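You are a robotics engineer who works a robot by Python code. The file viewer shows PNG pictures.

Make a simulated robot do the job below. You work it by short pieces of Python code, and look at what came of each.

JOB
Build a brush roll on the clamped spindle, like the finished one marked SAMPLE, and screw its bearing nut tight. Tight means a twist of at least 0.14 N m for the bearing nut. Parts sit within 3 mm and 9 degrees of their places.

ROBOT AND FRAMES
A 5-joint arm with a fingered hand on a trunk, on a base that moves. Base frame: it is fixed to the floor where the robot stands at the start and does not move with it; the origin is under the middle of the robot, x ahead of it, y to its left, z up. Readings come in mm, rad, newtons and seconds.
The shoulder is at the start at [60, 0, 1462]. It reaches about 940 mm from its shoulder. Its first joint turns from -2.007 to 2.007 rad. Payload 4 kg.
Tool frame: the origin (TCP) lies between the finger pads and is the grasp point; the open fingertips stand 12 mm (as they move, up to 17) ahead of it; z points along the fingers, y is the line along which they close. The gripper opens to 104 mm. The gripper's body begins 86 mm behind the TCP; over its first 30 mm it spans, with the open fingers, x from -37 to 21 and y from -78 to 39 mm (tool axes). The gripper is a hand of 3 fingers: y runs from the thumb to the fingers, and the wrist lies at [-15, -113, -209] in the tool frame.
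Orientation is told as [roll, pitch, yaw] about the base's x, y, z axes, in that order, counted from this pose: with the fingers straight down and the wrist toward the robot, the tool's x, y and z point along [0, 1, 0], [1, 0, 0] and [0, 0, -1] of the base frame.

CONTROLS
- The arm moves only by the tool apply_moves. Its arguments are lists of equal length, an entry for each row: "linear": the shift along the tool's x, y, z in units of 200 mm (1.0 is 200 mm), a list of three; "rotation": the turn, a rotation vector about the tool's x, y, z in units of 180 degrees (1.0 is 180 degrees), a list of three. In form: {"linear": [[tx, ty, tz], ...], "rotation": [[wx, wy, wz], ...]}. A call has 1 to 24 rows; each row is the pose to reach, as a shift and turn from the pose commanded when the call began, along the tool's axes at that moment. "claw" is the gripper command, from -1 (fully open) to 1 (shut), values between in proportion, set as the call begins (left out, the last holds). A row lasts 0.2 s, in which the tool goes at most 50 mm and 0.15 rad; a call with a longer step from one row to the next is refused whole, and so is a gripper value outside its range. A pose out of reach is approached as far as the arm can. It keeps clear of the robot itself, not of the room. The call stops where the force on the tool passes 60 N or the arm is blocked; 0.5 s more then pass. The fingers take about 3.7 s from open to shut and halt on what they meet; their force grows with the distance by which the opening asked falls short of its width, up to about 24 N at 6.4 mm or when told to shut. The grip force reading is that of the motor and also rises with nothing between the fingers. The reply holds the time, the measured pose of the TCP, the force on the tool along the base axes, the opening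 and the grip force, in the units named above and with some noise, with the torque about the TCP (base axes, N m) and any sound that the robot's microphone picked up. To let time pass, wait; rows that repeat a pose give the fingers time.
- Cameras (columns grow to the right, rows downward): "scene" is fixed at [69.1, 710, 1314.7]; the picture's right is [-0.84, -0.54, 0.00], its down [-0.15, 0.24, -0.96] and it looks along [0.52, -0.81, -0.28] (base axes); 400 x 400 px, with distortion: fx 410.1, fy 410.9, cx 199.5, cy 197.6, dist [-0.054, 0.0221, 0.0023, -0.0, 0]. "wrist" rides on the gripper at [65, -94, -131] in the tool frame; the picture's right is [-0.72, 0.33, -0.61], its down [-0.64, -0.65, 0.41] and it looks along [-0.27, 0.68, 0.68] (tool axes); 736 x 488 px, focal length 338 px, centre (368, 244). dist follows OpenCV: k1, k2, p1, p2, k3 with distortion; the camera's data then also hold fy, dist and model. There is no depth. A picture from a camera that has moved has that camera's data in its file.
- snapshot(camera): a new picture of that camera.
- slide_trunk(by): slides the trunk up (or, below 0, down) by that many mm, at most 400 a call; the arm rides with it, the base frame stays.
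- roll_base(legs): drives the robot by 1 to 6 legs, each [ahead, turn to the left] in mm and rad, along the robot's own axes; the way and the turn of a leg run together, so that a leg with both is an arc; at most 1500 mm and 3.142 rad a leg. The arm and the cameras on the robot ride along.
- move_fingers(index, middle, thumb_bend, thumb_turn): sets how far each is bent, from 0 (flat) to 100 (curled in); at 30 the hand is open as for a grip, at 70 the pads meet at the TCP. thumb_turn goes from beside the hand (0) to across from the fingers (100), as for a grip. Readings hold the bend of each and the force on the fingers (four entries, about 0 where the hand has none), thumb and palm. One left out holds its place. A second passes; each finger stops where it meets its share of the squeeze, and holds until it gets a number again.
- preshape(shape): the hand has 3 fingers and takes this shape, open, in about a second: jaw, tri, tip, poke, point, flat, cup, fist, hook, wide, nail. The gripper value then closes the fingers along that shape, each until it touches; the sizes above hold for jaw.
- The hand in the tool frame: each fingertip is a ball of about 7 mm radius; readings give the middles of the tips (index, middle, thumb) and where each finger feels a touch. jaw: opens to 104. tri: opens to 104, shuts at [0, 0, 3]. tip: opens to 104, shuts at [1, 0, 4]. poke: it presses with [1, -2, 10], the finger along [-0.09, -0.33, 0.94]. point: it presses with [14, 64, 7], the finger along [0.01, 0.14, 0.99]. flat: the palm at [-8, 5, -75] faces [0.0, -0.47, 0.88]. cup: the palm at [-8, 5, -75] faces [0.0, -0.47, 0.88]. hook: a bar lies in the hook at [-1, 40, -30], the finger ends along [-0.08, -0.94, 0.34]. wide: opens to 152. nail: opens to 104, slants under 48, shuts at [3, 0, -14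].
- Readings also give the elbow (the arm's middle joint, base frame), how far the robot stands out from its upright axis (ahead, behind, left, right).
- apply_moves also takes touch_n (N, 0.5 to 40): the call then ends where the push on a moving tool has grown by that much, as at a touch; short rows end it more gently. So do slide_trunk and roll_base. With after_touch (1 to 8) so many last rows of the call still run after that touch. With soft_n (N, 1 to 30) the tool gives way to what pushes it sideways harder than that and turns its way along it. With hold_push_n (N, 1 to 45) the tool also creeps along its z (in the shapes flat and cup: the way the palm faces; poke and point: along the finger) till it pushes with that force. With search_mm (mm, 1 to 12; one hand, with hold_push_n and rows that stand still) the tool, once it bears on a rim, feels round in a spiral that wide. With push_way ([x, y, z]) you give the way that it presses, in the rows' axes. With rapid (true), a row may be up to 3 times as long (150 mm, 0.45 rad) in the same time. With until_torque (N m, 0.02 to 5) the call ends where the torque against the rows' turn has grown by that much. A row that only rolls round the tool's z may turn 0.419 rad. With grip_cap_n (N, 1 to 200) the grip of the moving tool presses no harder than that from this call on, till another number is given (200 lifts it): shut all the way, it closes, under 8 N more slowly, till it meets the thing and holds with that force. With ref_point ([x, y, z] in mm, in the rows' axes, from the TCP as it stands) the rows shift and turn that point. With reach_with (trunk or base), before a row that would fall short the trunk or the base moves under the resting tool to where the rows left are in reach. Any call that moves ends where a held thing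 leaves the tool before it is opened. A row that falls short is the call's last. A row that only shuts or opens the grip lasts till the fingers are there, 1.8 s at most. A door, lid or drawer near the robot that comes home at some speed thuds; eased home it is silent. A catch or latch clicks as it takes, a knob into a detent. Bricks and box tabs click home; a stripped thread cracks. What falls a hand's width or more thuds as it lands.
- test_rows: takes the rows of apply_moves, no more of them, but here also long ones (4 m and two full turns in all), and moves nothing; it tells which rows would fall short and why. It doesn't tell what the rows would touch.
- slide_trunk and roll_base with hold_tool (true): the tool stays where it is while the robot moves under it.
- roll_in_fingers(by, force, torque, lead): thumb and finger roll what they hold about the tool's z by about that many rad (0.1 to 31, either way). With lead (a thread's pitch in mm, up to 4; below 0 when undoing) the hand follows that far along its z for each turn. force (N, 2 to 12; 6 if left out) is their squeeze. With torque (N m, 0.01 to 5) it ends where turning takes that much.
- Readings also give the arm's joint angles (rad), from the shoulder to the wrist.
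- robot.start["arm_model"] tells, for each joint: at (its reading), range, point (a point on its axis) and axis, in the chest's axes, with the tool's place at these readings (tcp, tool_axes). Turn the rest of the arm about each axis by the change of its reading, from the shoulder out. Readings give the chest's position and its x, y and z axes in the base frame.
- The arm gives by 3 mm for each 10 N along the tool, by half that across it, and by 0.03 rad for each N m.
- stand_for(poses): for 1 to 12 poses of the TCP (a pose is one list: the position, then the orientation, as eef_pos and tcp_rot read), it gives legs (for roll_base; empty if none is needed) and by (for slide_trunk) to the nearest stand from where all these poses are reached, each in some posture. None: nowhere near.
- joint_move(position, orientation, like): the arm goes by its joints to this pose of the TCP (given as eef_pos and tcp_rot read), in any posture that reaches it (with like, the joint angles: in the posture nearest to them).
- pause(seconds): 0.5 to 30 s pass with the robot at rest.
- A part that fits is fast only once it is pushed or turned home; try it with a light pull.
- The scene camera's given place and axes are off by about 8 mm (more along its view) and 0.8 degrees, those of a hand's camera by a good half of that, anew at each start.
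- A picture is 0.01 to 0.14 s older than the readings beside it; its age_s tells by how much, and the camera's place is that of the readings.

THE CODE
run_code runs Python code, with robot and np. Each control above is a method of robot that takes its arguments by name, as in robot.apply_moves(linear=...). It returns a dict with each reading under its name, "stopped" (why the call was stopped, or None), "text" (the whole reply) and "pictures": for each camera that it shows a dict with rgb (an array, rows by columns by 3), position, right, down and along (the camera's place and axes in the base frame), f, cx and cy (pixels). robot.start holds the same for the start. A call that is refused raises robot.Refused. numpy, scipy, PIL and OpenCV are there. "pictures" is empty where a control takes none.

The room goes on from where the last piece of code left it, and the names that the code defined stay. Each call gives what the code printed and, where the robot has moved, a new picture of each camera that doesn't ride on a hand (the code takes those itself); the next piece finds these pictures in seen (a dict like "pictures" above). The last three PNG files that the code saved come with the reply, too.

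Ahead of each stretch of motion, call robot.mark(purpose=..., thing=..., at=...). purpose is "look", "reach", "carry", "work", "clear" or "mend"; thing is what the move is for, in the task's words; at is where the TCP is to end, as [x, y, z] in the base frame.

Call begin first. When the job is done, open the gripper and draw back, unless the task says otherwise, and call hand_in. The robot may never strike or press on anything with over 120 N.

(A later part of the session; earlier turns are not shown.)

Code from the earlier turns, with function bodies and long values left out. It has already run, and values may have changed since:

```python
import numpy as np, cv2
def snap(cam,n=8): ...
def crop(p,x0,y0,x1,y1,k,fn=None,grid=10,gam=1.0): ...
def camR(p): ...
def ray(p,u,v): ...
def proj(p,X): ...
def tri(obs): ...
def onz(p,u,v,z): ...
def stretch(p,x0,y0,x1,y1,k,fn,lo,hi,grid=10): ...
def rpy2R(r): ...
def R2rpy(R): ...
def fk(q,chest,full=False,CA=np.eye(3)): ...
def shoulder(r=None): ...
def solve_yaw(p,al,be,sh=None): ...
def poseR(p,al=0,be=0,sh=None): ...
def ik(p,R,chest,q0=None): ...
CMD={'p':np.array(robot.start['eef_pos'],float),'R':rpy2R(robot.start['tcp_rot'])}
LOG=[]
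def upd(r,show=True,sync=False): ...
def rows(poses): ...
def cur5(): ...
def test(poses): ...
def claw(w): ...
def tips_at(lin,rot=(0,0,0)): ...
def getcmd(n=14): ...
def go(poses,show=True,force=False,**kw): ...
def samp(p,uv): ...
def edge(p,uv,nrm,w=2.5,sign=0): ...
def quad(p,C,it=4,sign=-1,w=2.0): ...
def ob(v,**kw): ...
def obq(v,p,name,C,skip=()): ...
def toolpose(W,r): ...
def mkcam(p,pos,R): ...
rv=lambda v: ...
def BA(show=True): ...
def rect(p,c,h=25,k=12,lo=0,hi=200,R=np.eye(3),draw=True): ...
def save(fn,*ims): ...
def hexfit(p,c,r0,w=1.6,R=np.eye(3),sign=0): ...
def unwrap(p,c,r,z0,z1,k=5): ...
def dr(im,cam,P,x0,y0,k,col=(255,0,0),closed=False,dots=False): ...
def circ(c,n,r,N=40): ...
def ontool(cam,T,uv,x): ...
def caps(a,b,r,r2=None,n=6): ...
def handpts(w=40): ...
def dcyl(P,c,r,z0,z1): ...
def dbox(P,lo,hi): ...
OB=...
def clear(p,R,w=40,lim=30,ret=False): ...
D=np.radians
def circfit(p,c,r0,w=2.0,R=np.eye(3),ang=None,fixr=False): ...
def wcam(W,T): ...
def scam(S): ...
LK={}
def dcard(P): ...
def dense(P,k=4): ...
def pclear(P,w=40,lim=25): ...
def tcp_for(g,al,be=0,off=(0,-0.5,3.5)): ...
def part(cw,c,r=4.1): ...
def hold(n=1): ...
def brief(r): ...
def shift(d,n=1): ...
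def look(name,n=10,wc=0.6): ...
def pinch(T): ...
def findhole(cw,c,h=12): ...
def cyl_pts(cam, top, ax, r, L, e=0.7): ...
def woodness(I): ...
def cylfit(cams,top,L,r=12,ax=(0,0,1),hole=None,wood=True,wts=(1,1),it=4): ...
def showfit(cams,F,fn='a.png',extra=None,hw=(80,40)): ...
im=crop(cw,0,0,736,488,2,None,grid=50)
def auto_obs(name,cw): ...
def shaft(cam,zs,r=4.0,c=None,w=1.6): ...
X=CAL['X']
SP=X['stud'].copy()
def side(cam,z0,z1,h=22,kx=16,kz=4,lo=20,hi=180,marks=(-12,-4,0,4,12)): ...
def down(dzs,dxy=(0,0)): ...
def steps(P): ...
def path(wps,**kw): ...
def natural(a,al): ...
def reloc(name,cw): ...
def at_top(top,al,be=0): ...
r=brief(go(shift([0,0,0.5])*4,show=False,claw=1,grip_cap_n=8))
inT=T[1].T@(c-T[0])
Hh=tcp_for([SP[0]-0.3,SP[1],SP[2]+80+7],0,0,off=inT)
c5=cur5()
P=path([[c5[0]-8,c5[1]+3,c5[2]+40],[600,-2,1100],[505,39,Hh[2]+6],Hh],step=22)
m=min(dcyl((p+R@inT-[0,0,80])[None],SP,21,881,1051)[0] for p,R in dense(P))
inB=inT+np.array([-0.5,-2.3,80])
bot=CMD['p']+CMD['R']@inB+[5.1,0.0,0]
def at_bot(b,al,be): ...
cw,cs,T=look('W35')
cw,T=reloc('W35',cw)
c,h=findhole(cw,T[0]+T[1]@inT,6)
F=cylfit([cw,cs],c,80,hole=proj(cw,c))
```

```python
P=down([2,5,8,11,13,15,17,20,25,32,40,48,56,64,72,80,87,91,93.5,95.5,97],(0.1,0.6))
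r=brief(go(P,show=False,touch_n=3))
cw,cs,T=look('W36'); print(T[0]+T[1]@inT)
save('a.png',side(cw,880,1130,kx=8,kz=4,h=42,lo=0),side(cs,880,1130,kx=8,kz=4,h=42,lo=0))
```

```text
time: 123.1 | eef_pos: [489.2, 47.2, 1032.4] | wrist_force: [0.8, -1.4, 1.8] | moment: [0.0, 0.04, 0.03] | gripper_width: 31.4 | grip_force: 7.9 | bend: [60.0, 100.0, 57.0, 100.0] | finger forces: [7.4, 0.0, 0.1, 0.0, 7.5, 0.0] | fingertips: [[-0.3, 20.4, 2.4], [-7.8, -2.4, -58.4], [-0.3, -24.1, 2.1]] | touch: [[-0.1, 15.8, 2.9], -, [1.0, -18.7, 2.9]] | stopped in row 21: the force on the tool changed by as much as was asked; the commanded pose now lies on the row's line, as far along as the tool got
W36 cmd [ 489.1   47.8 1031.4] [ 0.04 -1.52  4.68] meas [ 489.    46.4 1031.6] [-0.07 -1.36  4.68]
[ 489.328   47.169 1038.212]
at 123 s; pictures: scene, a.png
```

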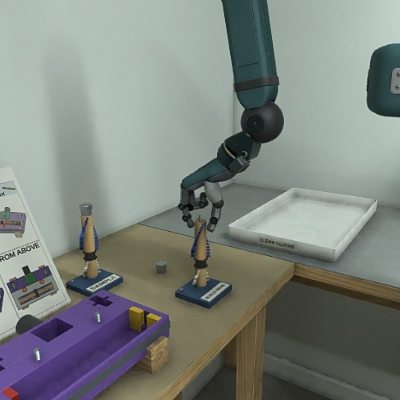

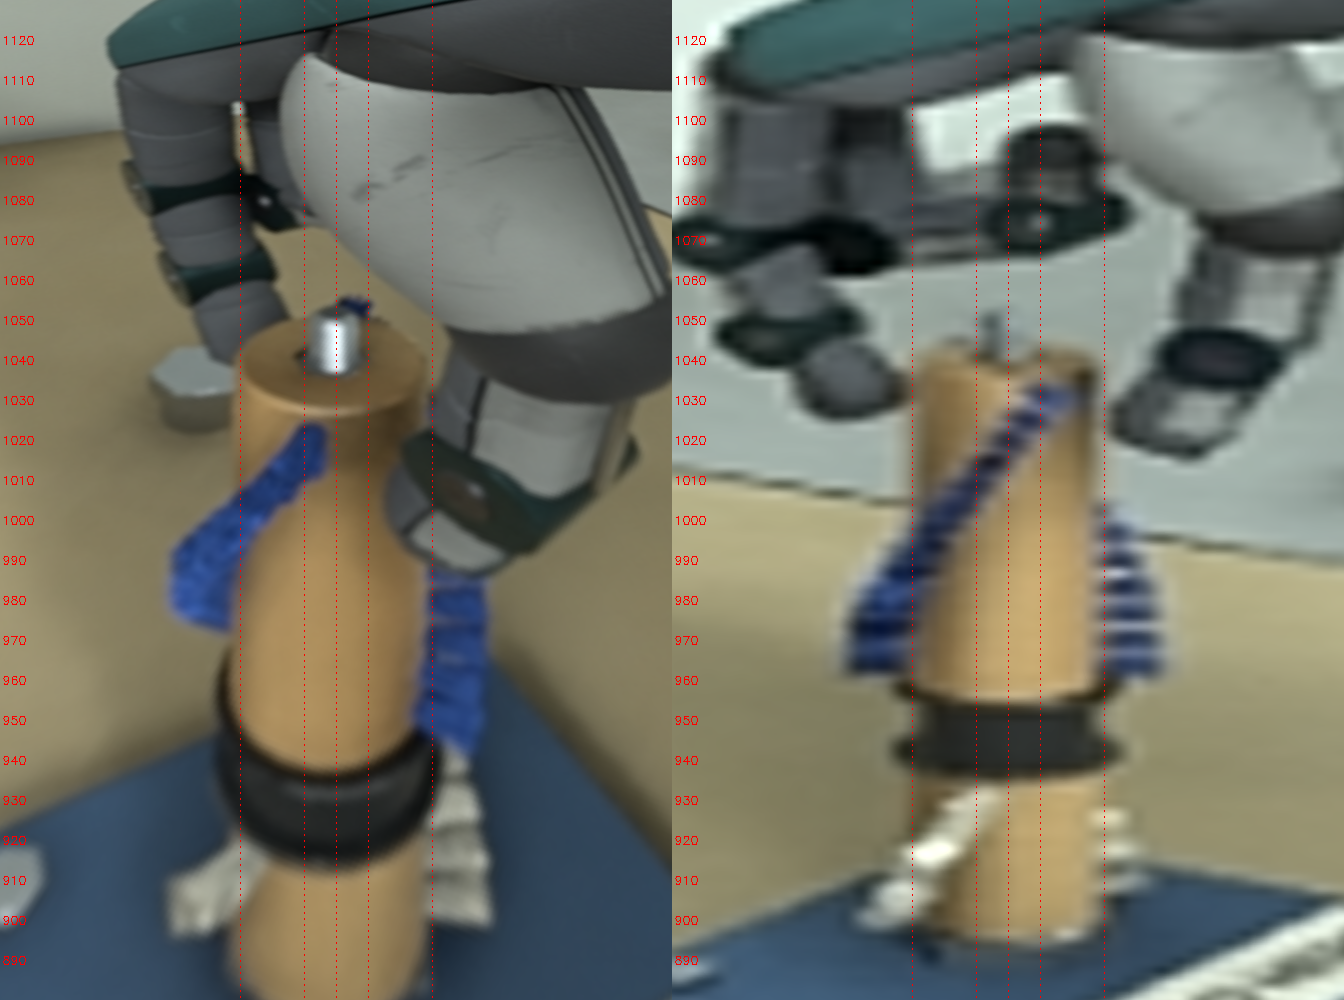

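```python
OB['stack']=lambda P:dcyl(P,SP,18,881,1040)
NU=X['nut'].copy(); c5=cur5(); G=tcp_for(NU-[0,0,5],0,0,off=(0.1,-0.4,3.5))
P=path([[488,47.3,1052,0,D(-1)],[503,43,1069],[560,28,1058],[610,15,990],G+[0,0,26,0,0]],step=22); o=pclear(P,41); print(len(P),o,clear(G[:3],poseR(G[:3]),38))
assert min(o.values())>1
robot.mark(purpose='clear',thing='long brush section',at=P[2][0].round().tolist())
brief(go(hold(2)+P[:3],show=False,claw=claw(41)))
robot.mark(purpose='reach',thing='bearing nut',at=G[:3].round().tolist())
brief(go(P[3:],show=False))
cw,cs,T=look('W37'); c,h=part(cw,NU,12); print(c,h,pinch(T))
crop(cw,0,0,736,488,2,'a.png',grid=50)
c20=wcam(LK['W20'][0],LK['W20'][3]); _SP=SP; SP=X['sampnut']; im=side(c20,1020,1075,kx=14,kz=14,h=22); SP=_SP; save('b.png',im)
```

```text
14 {'index/spindle': 18.5, 'index/stack': 4.6, 'middle/spindle': 8.6, 'middle/stack': 17.4, 'thumb/spindle': 7.4, 'thumb/stack': 0.6, 'cam/stack': 24.5} {'index/table': 7.1, 'thumb/table': 7.6, 'cam/spindle': 25.2, 'cam/stack': 13.7, 'wrist/stack': 29.0, 'bracket/spindle': 23.9, 'bracket/stack': 17.0}
Traceback (most recent call last):
  File "code57", line 5, in <module>
    assert min(o.values())>1
           ^^^^^^^^^^^^^^^^^
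AssertionError
at 123 s; pictures: none, as the robot has not moved
```

```python
P=path([[487.5,47.3,1058,0,D(-1)],[500,44,1074],[565,27,1062],[612,15,990],G+[0,0,26,0,0]],step=18); o=pclear(P,43); print(len(P),o)
assert min(o.values())>1
robot.mark(purpose='clear',thing='long brush section',at=P[3][0].round().tolist())
brief(go(hold(2)+P[:4],show=False,claw=claw(43)))
robot.mark(purpose='reach',thing='bearing nut',at=G[:3].round().tolist())
brief(go(P[4:],show=False,claw=claw(38)))
cw,cs,T=look('W37'); c,h=part(cw,NU,12); print(c,h,pinch(T))
crop(cw,0,0,736,488,2,'a.png',grid=50)
c20=wcam(LK['W20'][0],LK['W20'][3]); _SP=SP; SP=X['sampnut']; im=side(c20,1020,1075,kx=14,kz=14,h=22); SP=_SP; save('b.png',im,rect(cw,c,22,14)[:770] if False else im[:,:1])
```

```text
18 {'index/spindle': 18.9, 'index/stack': 5.4, 'middle/spindle': 8.1, 'middle/stack': 16.8, 'thumb/spindle': 11.9, 'thumb/stack': 1.6, 'cam/stack': 24.5}
time: 125.3 | eef_pos: [498.8, 45.5, 1075.3] | wrist_force: [-0.7, 0.4, 0.0] | moment: [-0.01, -0.02, 0.0] | gripper_width: 44.2 | grip_force: 0.0 | bend: [54.0, 93.0, 53.0, 100.0] | finger forces: [0.1, 0.1, 0.1, 0.1, 0.1, 0.0] | fingertips: [[0.4, 27.8, 3.5], [-9.3, -4.8, -47.0], [0.1, -30.0, 2.7]]
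time: 128.6 | eef_pos: [616.6, 12.2, 923.5] | wrist_force: [0.2, -0.3, 0.0] | moment: [-0.01, 0.0, 0.0] | gripper_width: 36.8 | grip_force: 0.2 | bend: [55.0, 93.0, 55.0, 100.0] | finger forces: [0.0, 0.0, 0.1, 0.0, 0.1, 0.0] | fingertips: [[-0.1, 26.0, 4.4], [-9.3, -4.8, -47.0], [-0.2, -27.0, 2.4]]
W37 cmd [617.2  13.1 925.1] [ 0.    0.   -0.07] meas [617.8  11.9 923.7] [-0.18  0.15 -0.14]
[618.107  13.09  900.612] {'off': array([ 0.09, -0.03]), 'AF': np.float64(23.91), 'vertex': np.float64(9.9), 'rms': np.float64(0.34)} [616.922  12.448 921.136]
at 129 s; pictures: scene, a.png, b.png
```

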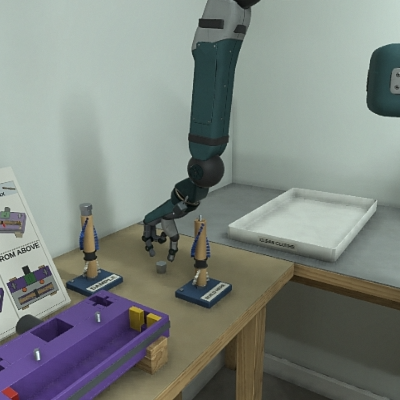

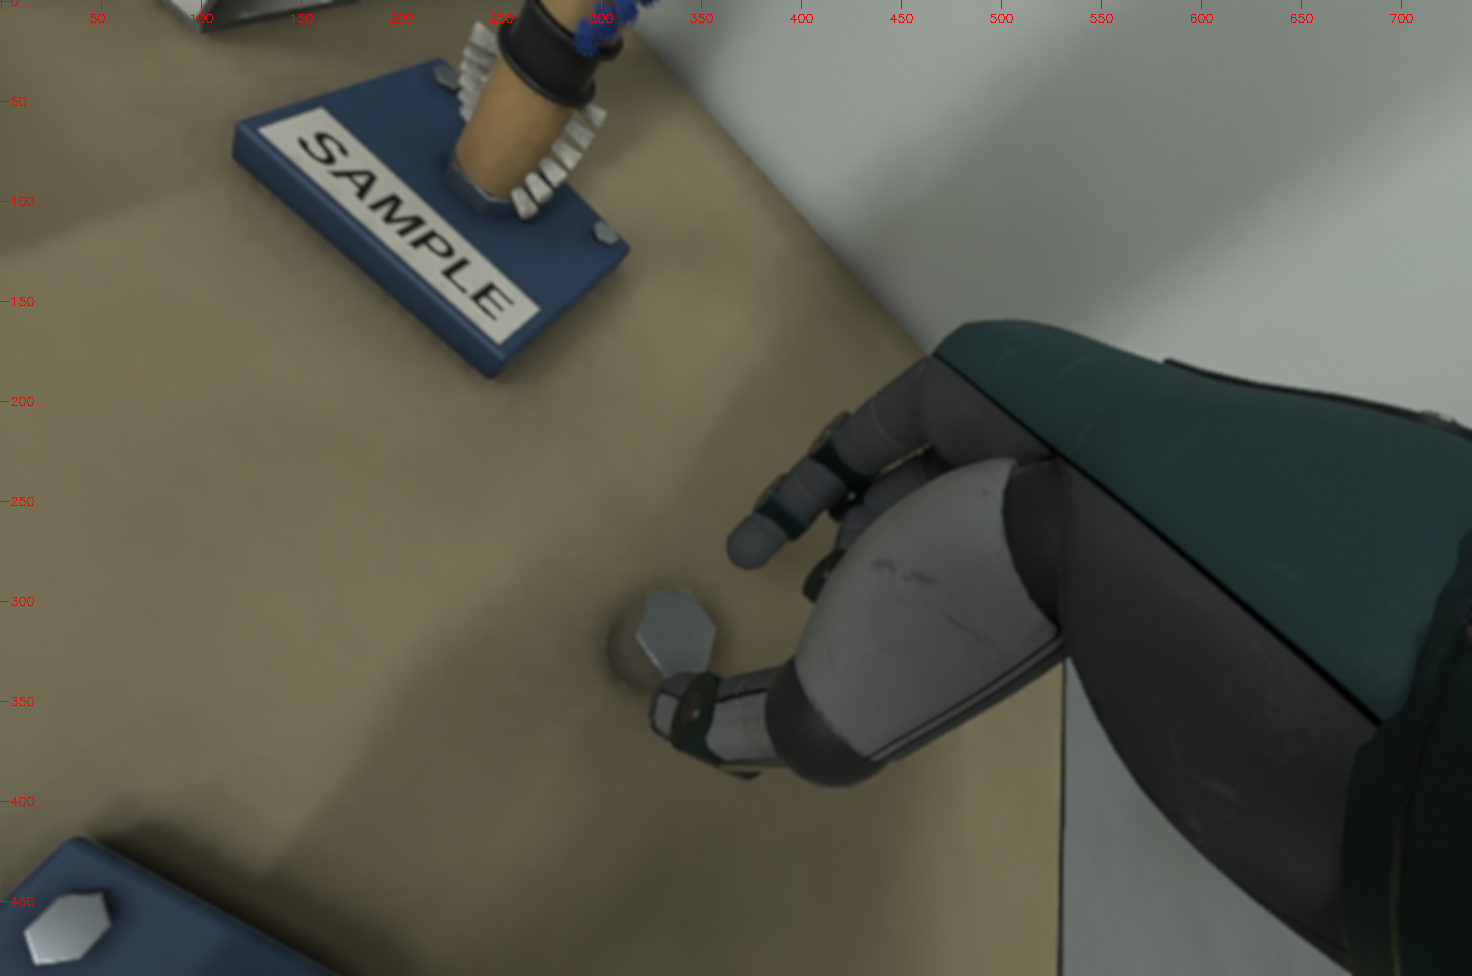

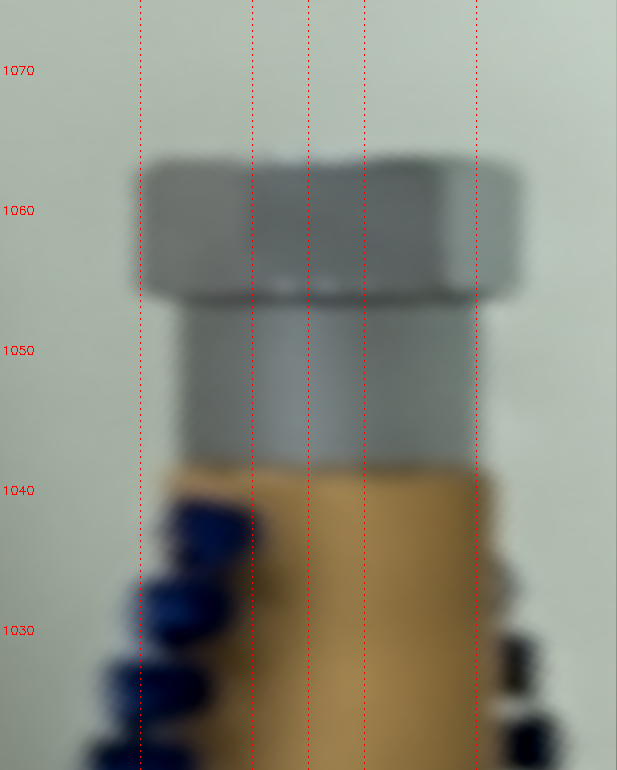

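```python
G=tcp_for([617.4,13.9,897],0,0,off=(0.1,-0.4,3.5))
brief(go(path([G],step=12),show=False))
cw,cs,T=look('W38'); c,h=part(cw,[617.3,13.5,901.7],12); print(c,h,pinch(T))
assert np.linalg.norm((c-pinch(T))[:2])<2
r=brief(go(hold(5),show=False,claw=1,grip_cap_n=8))
cw,cs,T=look('W39'); c,h=part(cw,c,12); print(c,h,pinch(T),proj(cw,c)); inT=T[1].T@(c-T[0]); print(inT)
save('a.png',crop(cw,290,240,430,380,6,gam=0.7),crop(cs,130,225,200,295,12))
```

```text
time: 129.7 | eef_pos: [617.2, 14.3, 900.3] | wrist_force: [0.3, -0.2, 0.4] | moment: [0.01, -0.01, 0.01] | gripper_width: 36.8 | grip_force: 0.1 | bend: [55.0, 93.0, 55.0, 100.0] | finger forces: [0.1, 0.0, 0.0, 0.0, 0.0, 0.0] | fingertips: [[-0.1, 26.0, 4.4], [-9.3, -4.8, -47.0], [-0.2, -27.0, 2.4]]
W38 cmd [617.8  13.8 900.5] [ 0.    0.   -0.03] meas [617.7  13.8 901. ] [-0.09  0.17 -0.08]
[616.32  13.12 901.7 ] {'off': array([-0.01, -0.06]), 'AF': np.float64(23.59), 'vertex': np.float64(9.2), 'rms': np.float64(0.29)} [617.271  13.654 897.317]
time: 131.7 | eef_pos: [617.0, 14.3, 899.8] | wrist_force: [0.1, -0.3, -0.8] | mean force: [-0.04, 0.07, -0.07] | moment: [-0.02, 0.0, 0.04] | gripper_width: 19.0 | grip_force: 8.3 | bend: [62.0, 99.0, 61.0, 100.0] | finger forces: [6.5, 0.1, 0.1, 0.0, 6.4, 0.0] | fingertips: [[-0.2, 15.8, 4.0], [-9.1, -3.0, -55.9], [-0.3, -18.9, 3.1]] | touch: [[1.9, 10.9, 3.2], -, [-1.7, -13.8, 2.5]]
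W39 cmd [617.8  13.8 900.5] [ 0.    0.   -0.03] meas [617.6  13.8 900.7] [-0.09  0.17 -0.08]
[616.1   12.95 901.7 ] {'off': array([0.12, 0.08]), 'AF': np.float64(23.76), 'vertex': np.float64(18.6), 'rms': np.float64(0.73)} [616.148  13.556 897.04 ] [365.523 308.378]
[-0.859 -1.604 -1.109]
at 132 s; pictures: scene, a.png
```

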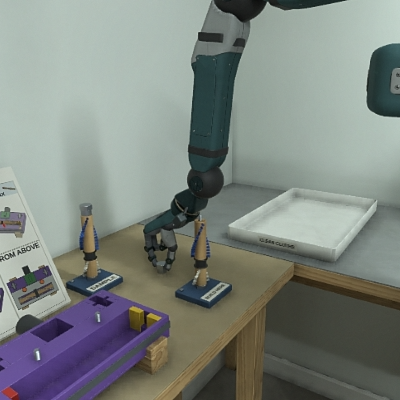

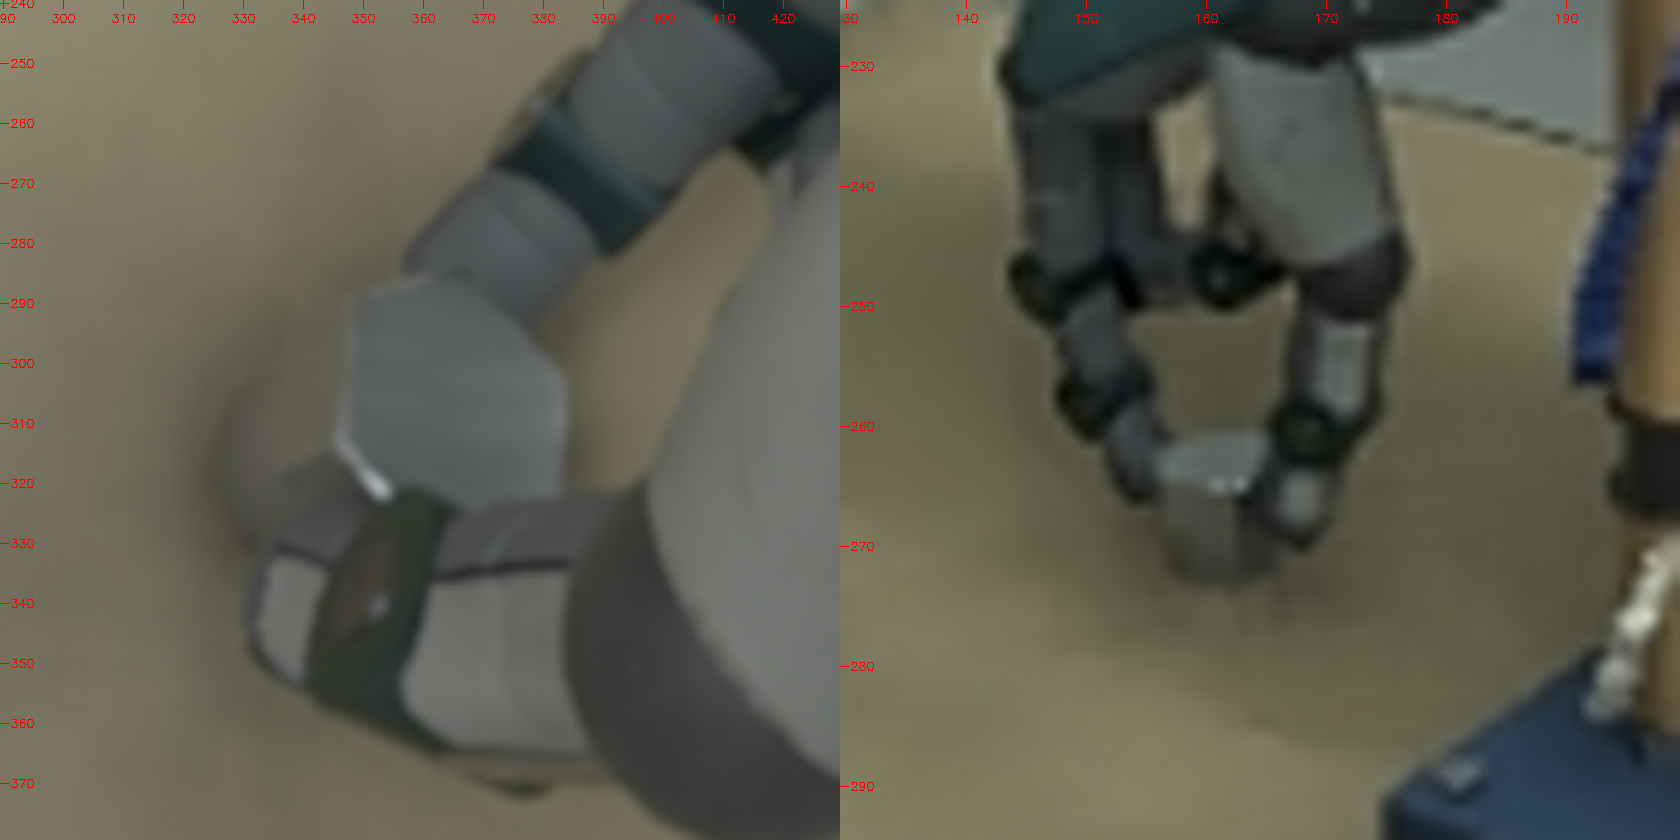

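```python
inT=np.array([-0.4,-1.5,-1.2]); c5=cur5()
Hh=tcp_for([SP[0],SP[1],SP[2]+22+6.5],0,0,off=inT)
P=path([[c5[0]-4,c5[1]+1,975],[565,27,1055],[503,43,Hh[2]+5],Hh],step=20); o=pclear(P,22); print(len(P),o)
m=min(dcyl((p+R@inT-[0,0,22])[None],SP,15,881,1051.5)[0] for p,R in dense(P)); print(m); assert m>4 and min(o.values())>5
robot.mark(purpose='carry',thing='bearing nut',at=[round(Hh[0]),round(Hh[1]),1070])
brief(go(P,show=False))
cw,cs,T=look('W40')
try: cw,T=reloc('W40',cw)
except Exception as e: print(e)
c,h=part(cw,T[0]+T[1]@inT,12); print(c-SP,h,proj(cw,c),pinch(T)-SP)
save('a.png',side(cw,1010,1100,kx=14,kz=11,h=24,marks=(-11,-3,0,3,11),hi=150),side(cs,1010,1100,kx=14,kz=11,h=24,marks=(-11,-3,0,3,11)))
im=crop(cw,0,100,500,488,3,None,grid=50); dr(im,cw,[X[k] for k in('boltL','boltR','sampnut','L0','L1','L2','L3','B0','B1','B2','B3','stud')],0,100,3,dots=True); save('b.png',im)
```

```text
15 {'index/table': 11.2, 'thumb/table': 11.7, 'cam/stack': 15.8, 'bracket/stack': 19.9, 'thumb/spindle': 19.6, 'index/spindle': 21.0}
5.530388801613299
time: 135.2 | eef_pos: [487.6, 47.3, 1078.9] | wrist_force: [-0.7, 0.3, -0.7] | moment: [-0.04, 0.0, -0.04] | gripper_width: 19.0 | grip_force: 8.5 | bend: [62.0, 100.0, 62.0, 100.0] | finger forces: [6.5, 0.0, 0.0, 0.1, 6.5, 0.0] | fingertips: [[-0.2, 15.8, 4.0], [-8.5, -2.9, -58.7], [-0.3, -18.9, 3.1]] | touch: [[1.0, 10.4, 4.4], -, [-1.9, -13.3, 3.6]]
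W40 cmd [ 488.3   47.7 1077.8] [0.  0.  4.8] meas [ 487.3   46.6 1078.1] [-0.16 -0.09  4.75]
reloc 9 [-0.14  -0.018  0.476  0.122 -0.507 -0.463] 1.6
[-0.636 -0.466 29.09 ] {'off': array([ 0.07, -0.  ]), 'AF': np.float64(23.06), 'vertex': np.float64(29.6), 'rms': np.float64(0.71)} [365.021 307.857] [-0.581 -0.287 24.34 ]
at 135 s; pictures: scene, a.png, b.png
```

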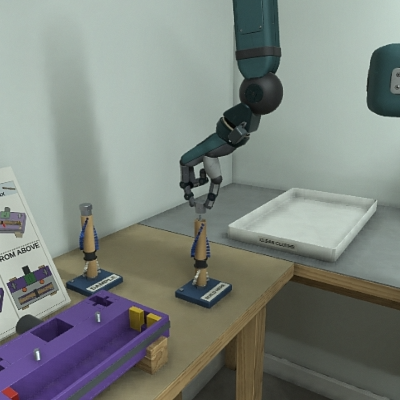

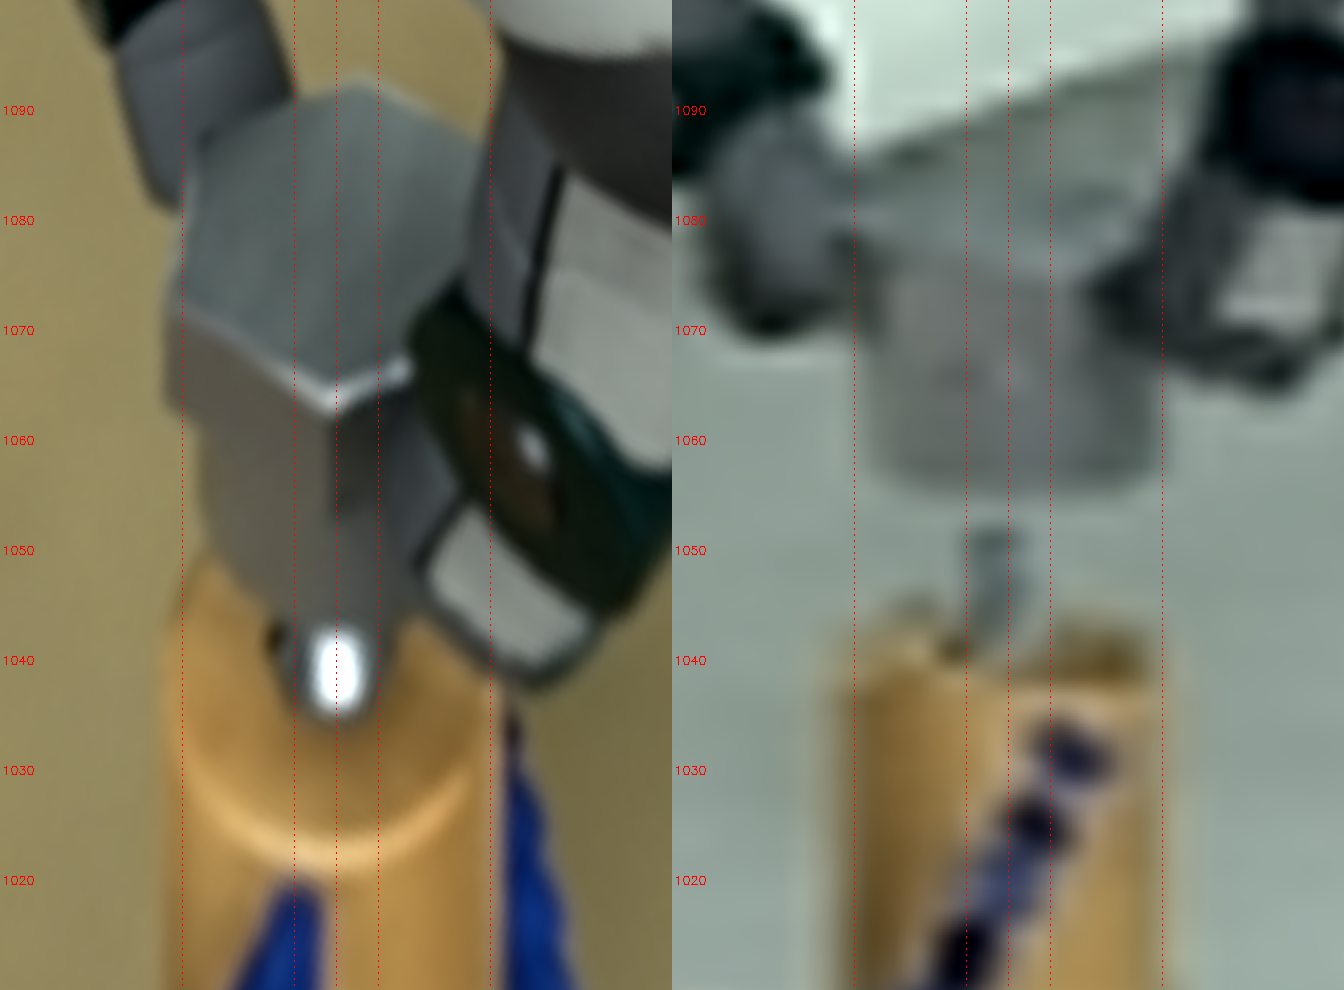

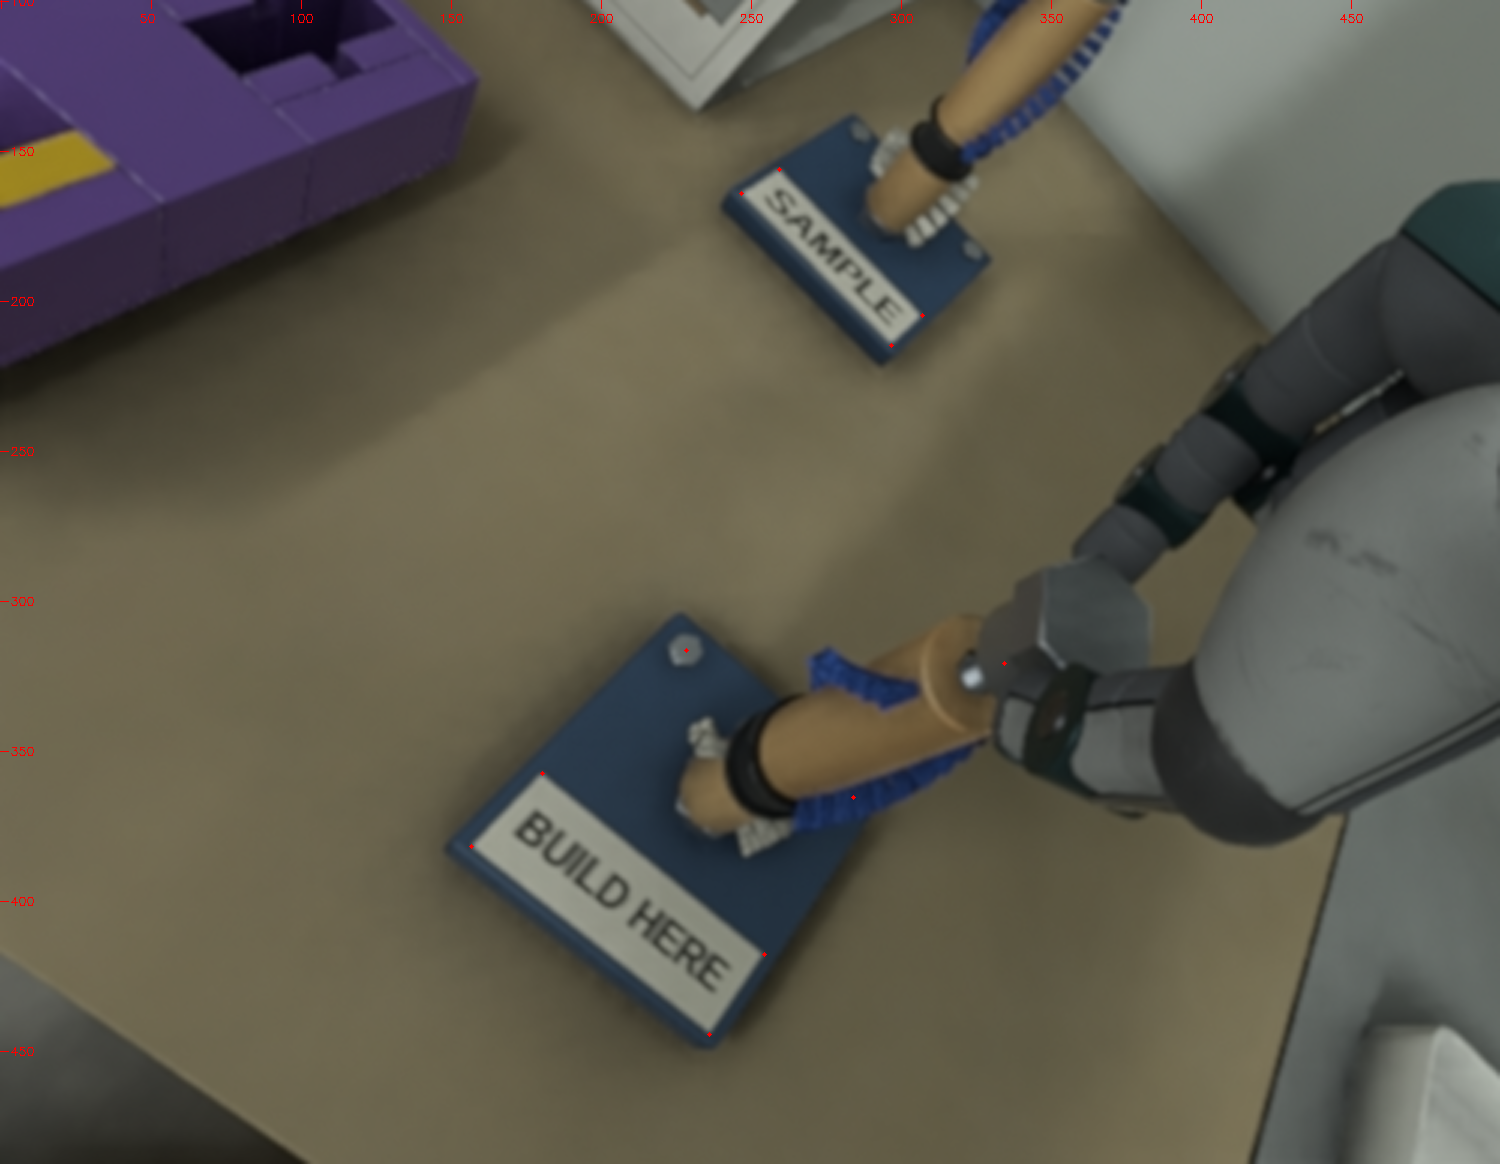

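```python
r=brief(go(down([2,4,5.5,7,8,9,10,11,12,13,14,15,16,17],(1.1,0.4)),show=False,touch_n=2.5))
cw,cs,T=look('W41'); cw,T=reloc('W41',cw)
c,h=part(cw,T[0]+T[1]@inT,12); print(c-SP,h,proj(cw,c),pinch(T)-SP)
def nutview(cw,cs,fn='a.png'): save(fn,side(cw,1010,1100,kx=14,kz=11,h=24,marks=(-11,-3,0,3,11),hi=150),side(cs,1010,1100,kx=14,kz=11,h=24,marks=(-11,-3,0,3,11)))
nutview(cw,cs)
```

```text
time: 137.8 | eef_pos: [488.9, 47.7, 1066.5] | wrist_force: [-0.6, 0.8, -0.5] | moment: [0.06, -0.02, -0.03] | gripper_width: 19.4 | grip_force: 8.1 | bend: [64.0, 100.0, 61.0, 100.0] | finger forces: [6.4, 0.0, 0.0, 0.0, 7.1, 0.1] | fingertips: [[0.9, 15.0, 3.7], [-8.5, -2.9, -58.7], [-0.2, -19.8, 3.9]] | touch: [[1.6, 9.9, 4.1], -, [-1.2, -13.9, 3.4]] | stopped in row 11: the force on the tool changed by as much as was asked; the commanded pose now lies on the row's line, as far along as the tool got
W41 cmd [ 489.5   47.6 1066.5] [-0.03 -0.06  4.81] meas [ 489.5   47.1 1065.8] [-0.15 -0.13  4.69]
reloc 9 [ 0.061 -0.181 -0.113 -0.495  0.082 -0.631] 1.0
[-0.169  0.291 16.758] {'off': array([-0.2 ,  0.01]), 'AF': np.float64(23.12), 'vertex': np.float64(33.8), 'rms': np.float64(0.68)} [363.046 308.808] [ 0.29   0.265 11.755]
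at 138 s; pictures: scene, a.png
```

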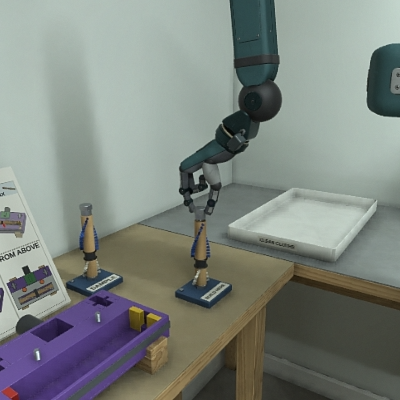

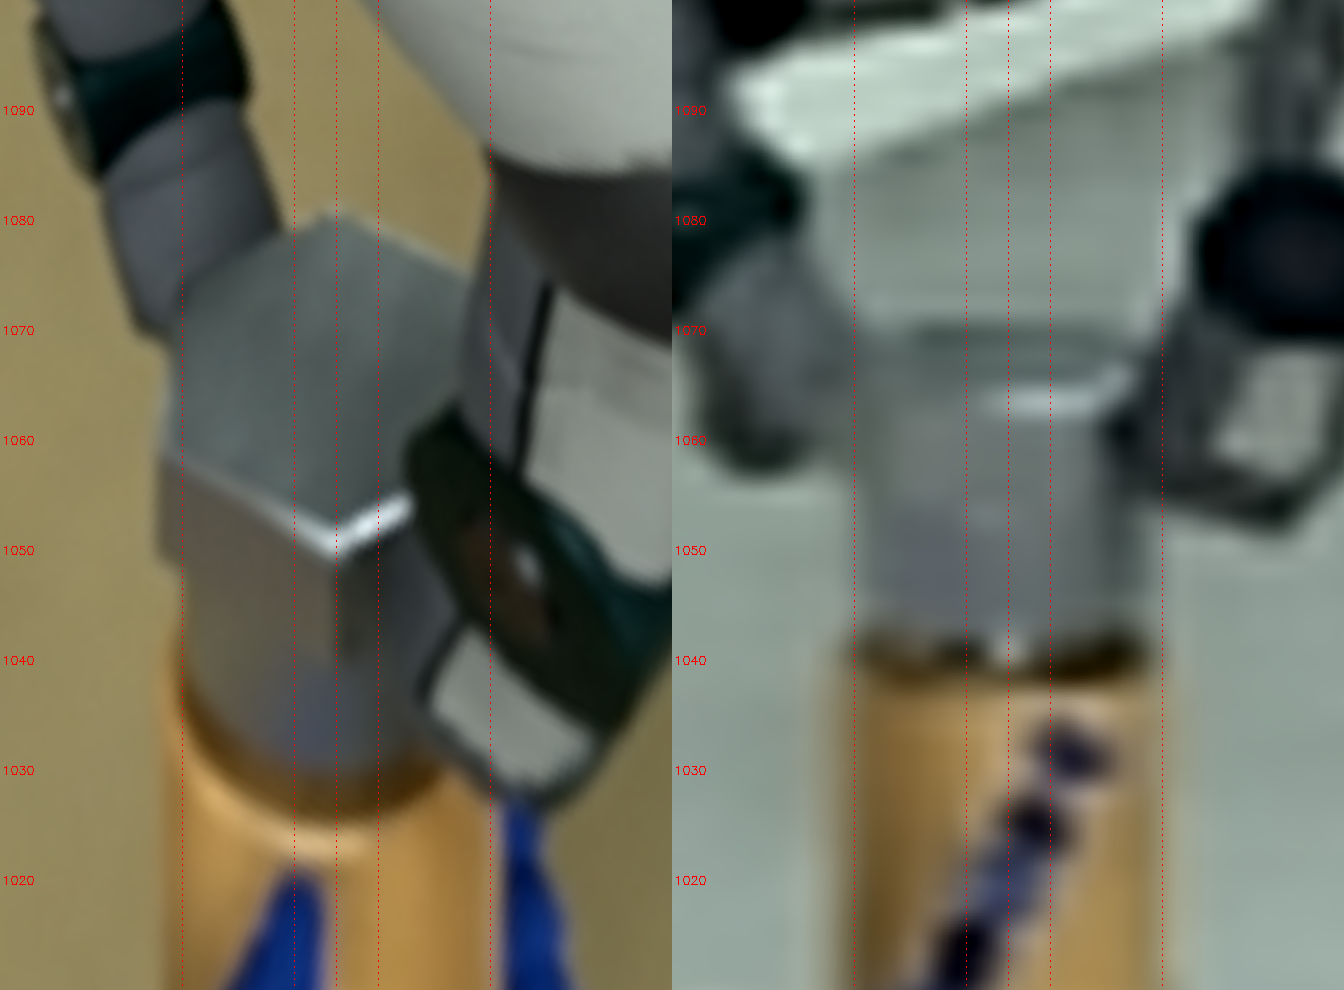

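```python
robot.mark(purpose='work',thing='bearing nut',at=[489,47,1062])
r=brief(upd(robot.roll_in_fingers(by=4.0,force=6,lead=1.4,torque=0.1),False)); CMD['p'],CMD['R']=getcmd()
def nuttop(cw):
    c,h=part(cw,SP+[0,0,14],12); o,d=ray(cw,*proj(cw,c)); t=((SP-o)[:2]@d[:2])/(d[:2]@d[:2]); return o+t*d-np.r_[SP[:2],0],h
print(nuttop(cw))
cw,cs,T=look('W42'); cw,T=reloc('W42',cw); print(nuttop(cw),pinch(T)-SP)
nutview(cw,cs)
```

```text
time: 152.5 | eef_pos: [488.9, 47.8, 1066.5] | wrist_force: [0.2, -0.9, -0.2] | moment: [-0.03, 0.0, -0.02] | gripper_width: 24.2 | grip_force: 0.1 | bend: [61.0, 96.0, 64.0, 100.0] | finger forces: [0.0, 0.0, 0.0, 0.0, 0.1, 0.1] | fingertips: [[7.9, 17.3, 4.7], [-9.0, -2.8, -51.6], [-7.7, -21.7, 3.8]] | fingers rolled: 3.997 | strokes: 7
(array([  -0.066,   -0.112, 1066.546]), {'off': array([ 0.06, -0.09]), 'AF': np.float64(23.69), 'vertex': np.float64(29.8), 'rms': np.float64(0.64)})
W42 cmd [ 489.5   48.1 1065.5] [-0.03 -0.08  4.81] meas [ 489.6   47.1 1065.7] [-0.13 -0.12  4.68]
reloc 9 [-0.02  -0.256  0.278 -0.559 -0.163 -0.016] 1.0
(array([   0.071,    0.12 , 1065.503]), {'off': array([ 0.02, -0.  ]), 'AF': np.float64(23.45), 'vertex': np.float64(13.7), 'rms': np.float64(0.4)}) [ 0.469  0.22  11.076]
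at 152 s; pictures: scene, a.png
```

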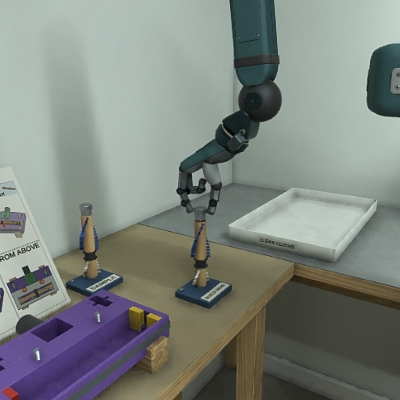

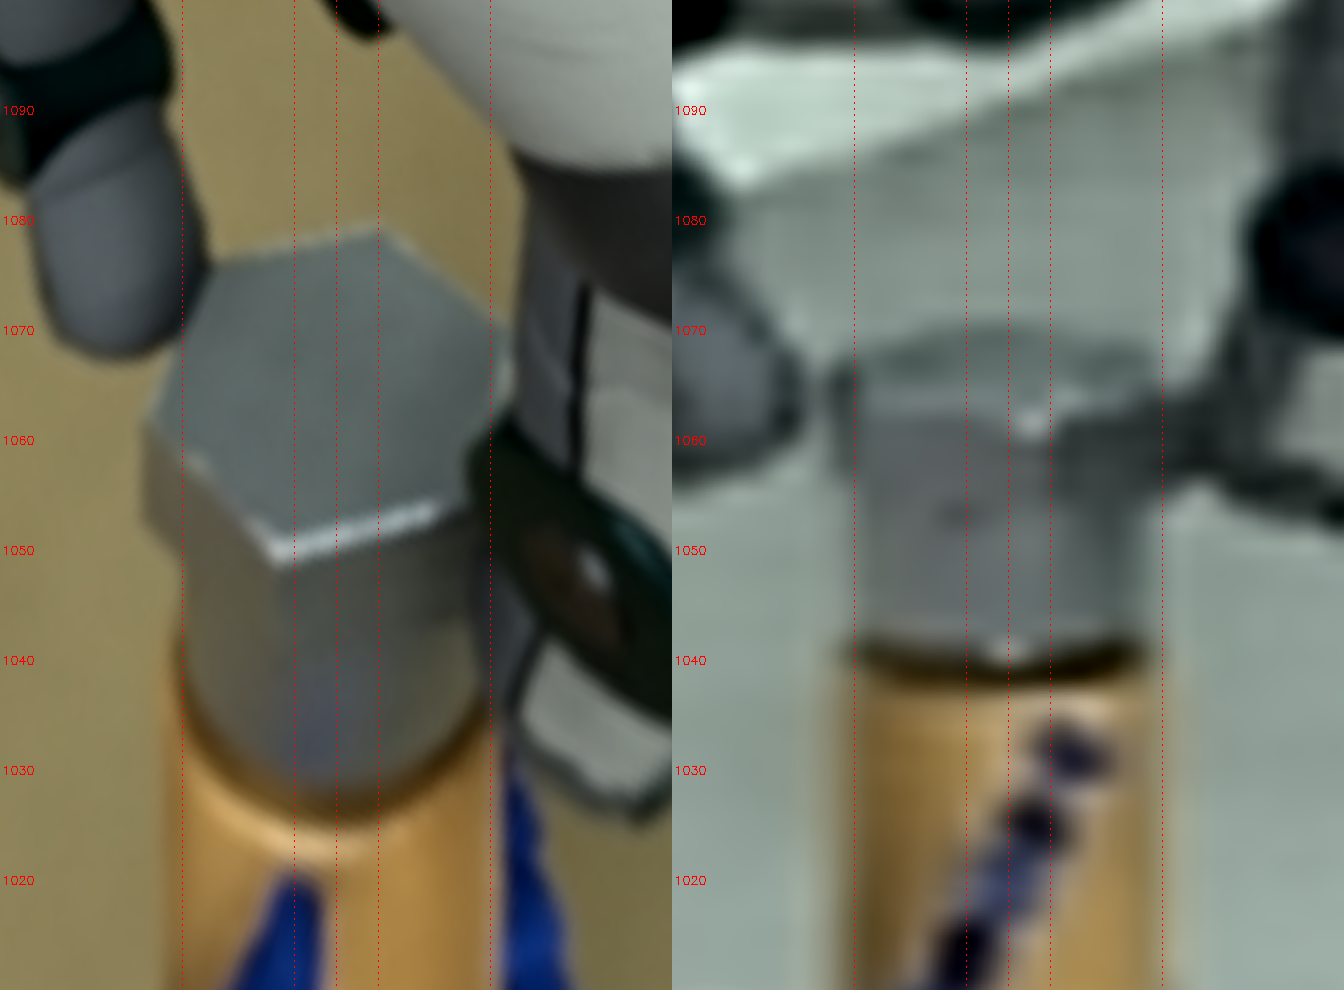

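```python
r=brief(upd(robot.roll_in_fingers(by=18.0,force=7,lead=1.5,torque=0.1),False)); CMD['p'],CMD['R']=getcmd()
cw,cs,T=look('W43'); cw,T=reloc('W43',cw); print(nuttop(cw),pinch(T)-SP)
nutview(cw,cs)
```

```text
time: 201.8 | eef_pos: [489.9, 48.4, 1061.4] | wrist_force: [0.7, -0.1, 1.4] | mean force: [0.56, 0.11, 0.24] | moment: [-0.03, 0.03, -0.02] | gripper_width: 19.0 | grip_force: 9.2 | bend: [64.0, 98.0, 60.0, 100.0] | finger forces: [8.9, 0.0, 0.0, 0.0, 8.2, 0.1] | fingertips: [[0.1, 13.5, 3.9], [-9.6, -3.2, -54.5], [-0.1, -20.5, 2.6]] | touch: [[0.6, 8.8, 3.7], -, [0.2, -14.4, 3.0]] | fingers rolled: 14.696 | strokes: 21 | stopped: the wrist has no room to roll
W43 cmd [ 490.    48.5 1062.1] [-0.03 -0.07  4.8 ] meas [ 490.3   47.7 1061.7] [-0.11 -0.04  4.75]
reloc 9 [-0.085 -0.225 -0.068 -0.485  0.091 -0.61 ] 0.8
(array([  -0.036,   -0.06 , 1062.847]), {'off': array([-0.23,  0.12]), 'AF': np.float64(23.17), 'vertex': np.float64(32.9), 'rms': np.float64(0.69)}) [-0.308  0.499  8.049]
at 202 s; pictures: scene, a.png
```

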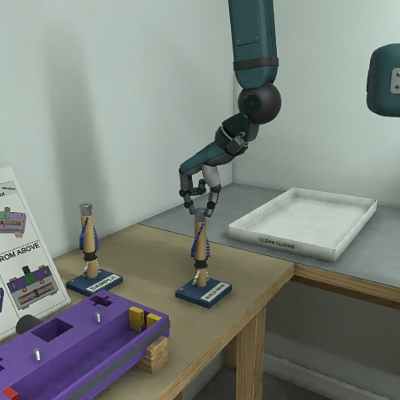

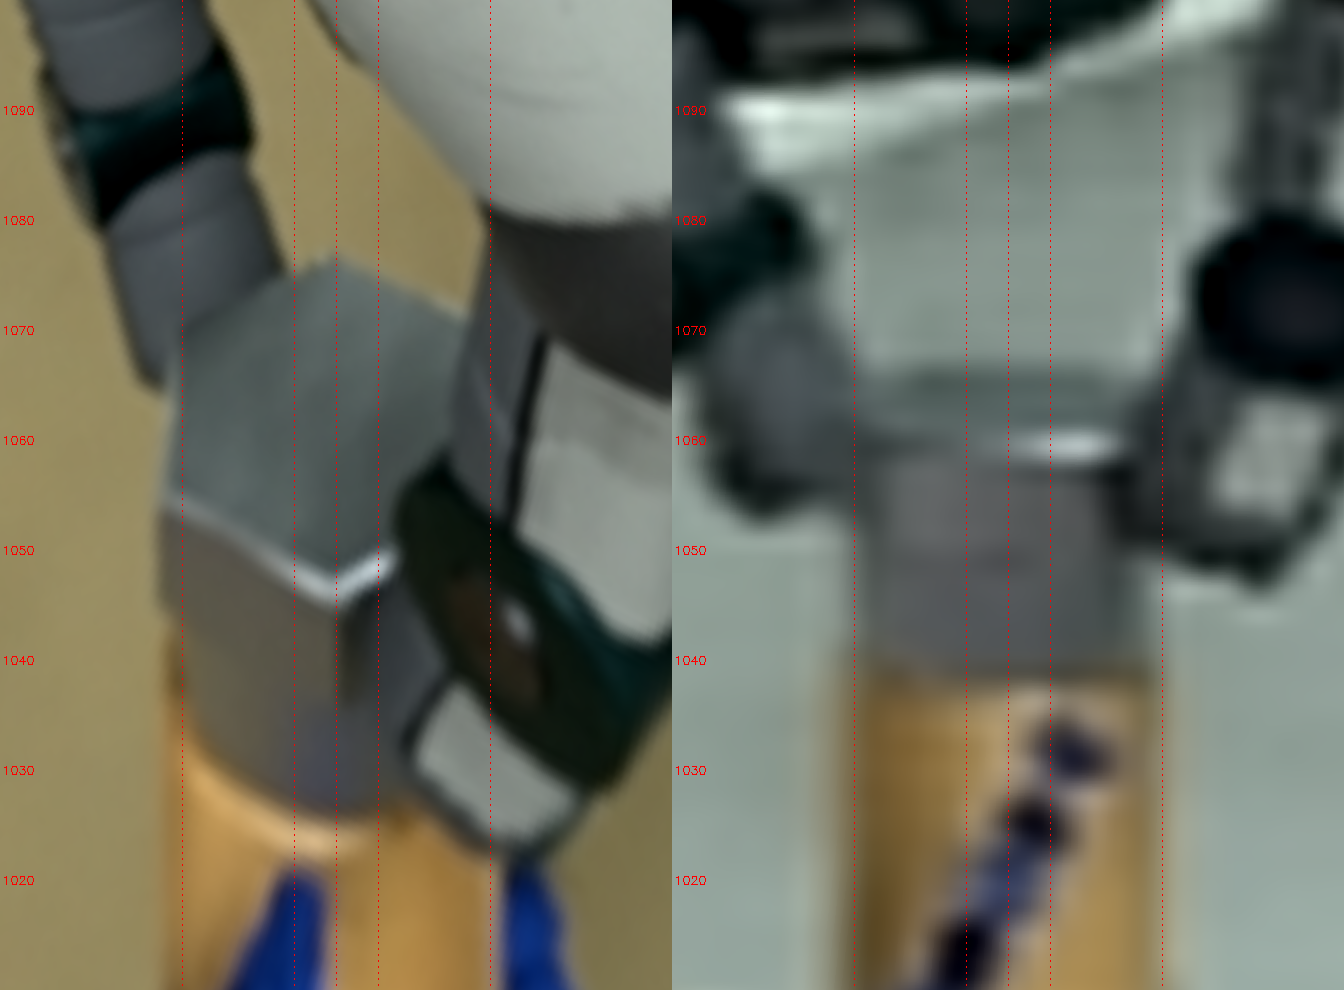

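```python
M=np.array([l['moment'] for l in LOG if max(l['finger forces'])<0.5]); print(M.mean(0),M.std(0),len(M))
PIV=np.array([SP[0]+0.1,SP[1]+0.5,1057.9]); OFF=(0,-1.5,3.3)
def at_al(al):
    g=tcp_for(PIV,al,0,off=OFF); return (g[:3],poseR(g[:3],g[3],g[4]))
robot.mark(purpose='work',thing='bearing nut',at=[488,47,1061])
brief(go([at_al(0)]*2,show=False,claw=1,grip_cap_n=200))
def state(name):
    global cw,cs,T
    cw,cs,T=look(name); cw,T=reloc(name,cw); print(nuttop(cw),pinch(T)-SP)
    return rect(cw,[SP[0],SP[1],1062.8],22,12,30,130)
ims=[state('W44')]
for als in ((2,4),(6,8)):
    r=brief(go([at_al(a) for a in als],show=False)); ims.append(state('W45'))
    if abs(r['moment'][2])>0.17 or r['stopped']: break
save('b.png',*ims); nutview(cw,cs)
```

```text
[-0.005 -0.     0.005] [0.015 0.018 0.016] 28
time: 202.4 | eef_pos: [488.1, 46.8, 1062.3] | wrist_force: [2.6, 2.0, 1.8] | moment: [-0.01, 0.01, -0.03] | gripper_width: 16.7 | grip_force: 24.2 | bend: [64.0, 100.0, 62.0, 100.0] | finger forces: [24.6, 0.0, 0.0, 0.0, 22.2, 0.0] | fingertips: [[0.1, 13.5, 3.9], [-8.5, -2.9, -58.0], [-0.3, -17.7, 3.9]] | touch: [[1.2, 9.9, 3.3], -, [0.0, -13.8, 2.5]]
W44 cmd [ 488.4   47.8 1061.2] [0.   0.   4.81] meas [ 488.5   47.1 1061.4] [-0.11 -0.12  4.74]
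reloc 9 [ 0.654  0.119  0.182  0.145 -1.114 -0.845] 1.2
(array([  -0.253,   -0.425, 1062.57 ]), {'off': array([-0.4 , -0.05]), 'AF': np.float64(23.4), 'vertex': np.float64(31.4), 'rms': np.float64(0.75)}) [0.187 0.198 7.027]
time: 203.1 | eef_pos: [487.9, 47.0, 1062.4] | wrist_force: [1.8, 3.4, 1.1] | moment: [0.02, -0.02, 0.06] | gripper_width: 15.9 | grip_force: 23.6 | bend: [64.0, 100.0, 62.0, 100.0] | finger forces: [25.0, 0.1, 0.1, 0.0, 23.1, 0.0] | fingertips: [[0.1, 13.5, 3.9], [-8.9, -3.3, -58.6], [-1.7, -18.2, 2.6]] | touch: [[0.3, 11.6, 3.6], -, [-0.6, -12.6, 2.8]]
W45 cmd [ 488.4   47.4 1061.2] [ 4.    0.   -1.12] meas [ 488.7   47.2 1061.5] [ 3.73 -0.07 -0.86]
reloc 9 [ 0.467 -0.405 -0.15  -4.048  0.755 12.888] 7.3
(array([  -0.293,   -0.47 , 1064.165]), {'off': array([ 0.  , -0.07]), 'AF': np.float64(21.97), 'vertex': np.float64(29.9), 'rms': np.float64(0.74)}) [-0.192 -0.834  7.356]
time: 203.8 | eef_pos: [487.7, 47.3, 1062.2] | wrist_force: [3.4, 3.5, 2.9] | moment: [-0.02, -0.04, 0.08] | gripper_width: 15.8 | grip_force: 24.1 | bend: [64.0, 100.0, 62.0, 100.0] | finger forces: [26.3, 0.0, 0.0, 0.0, 23.2, 0.0] | fingertips: [[0.9, 14.2, 3.9], [-8.9, -3.3, -58.6], [-4.0, -18.4, 1.7]] | touch: [[0.3, 11.5, 3.4], -, [-3.4, -12.8, 1.5]]
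W45 cmd [ 488.4   47.  1061.2] [ 8.    0.   -6.89] meas [ 488.5   47.6 1061.4] [ 7.78 -0.1  -6.69]
reloc 9 [ 0.409  0.143 -0.058 -1.383  0.709  7.871] 4.2
(array([  -0.327,   -0.492, 1064.107]), {'off': array([-0.13, -0.18]), 'AF': np.float64(22.29), 'vertex': np.float64(27.6), 'rms': np.float64(0.64)}) [-0.236 -0.682  7.689]
at 204 s; pictures: scene, b.png, a.png
```

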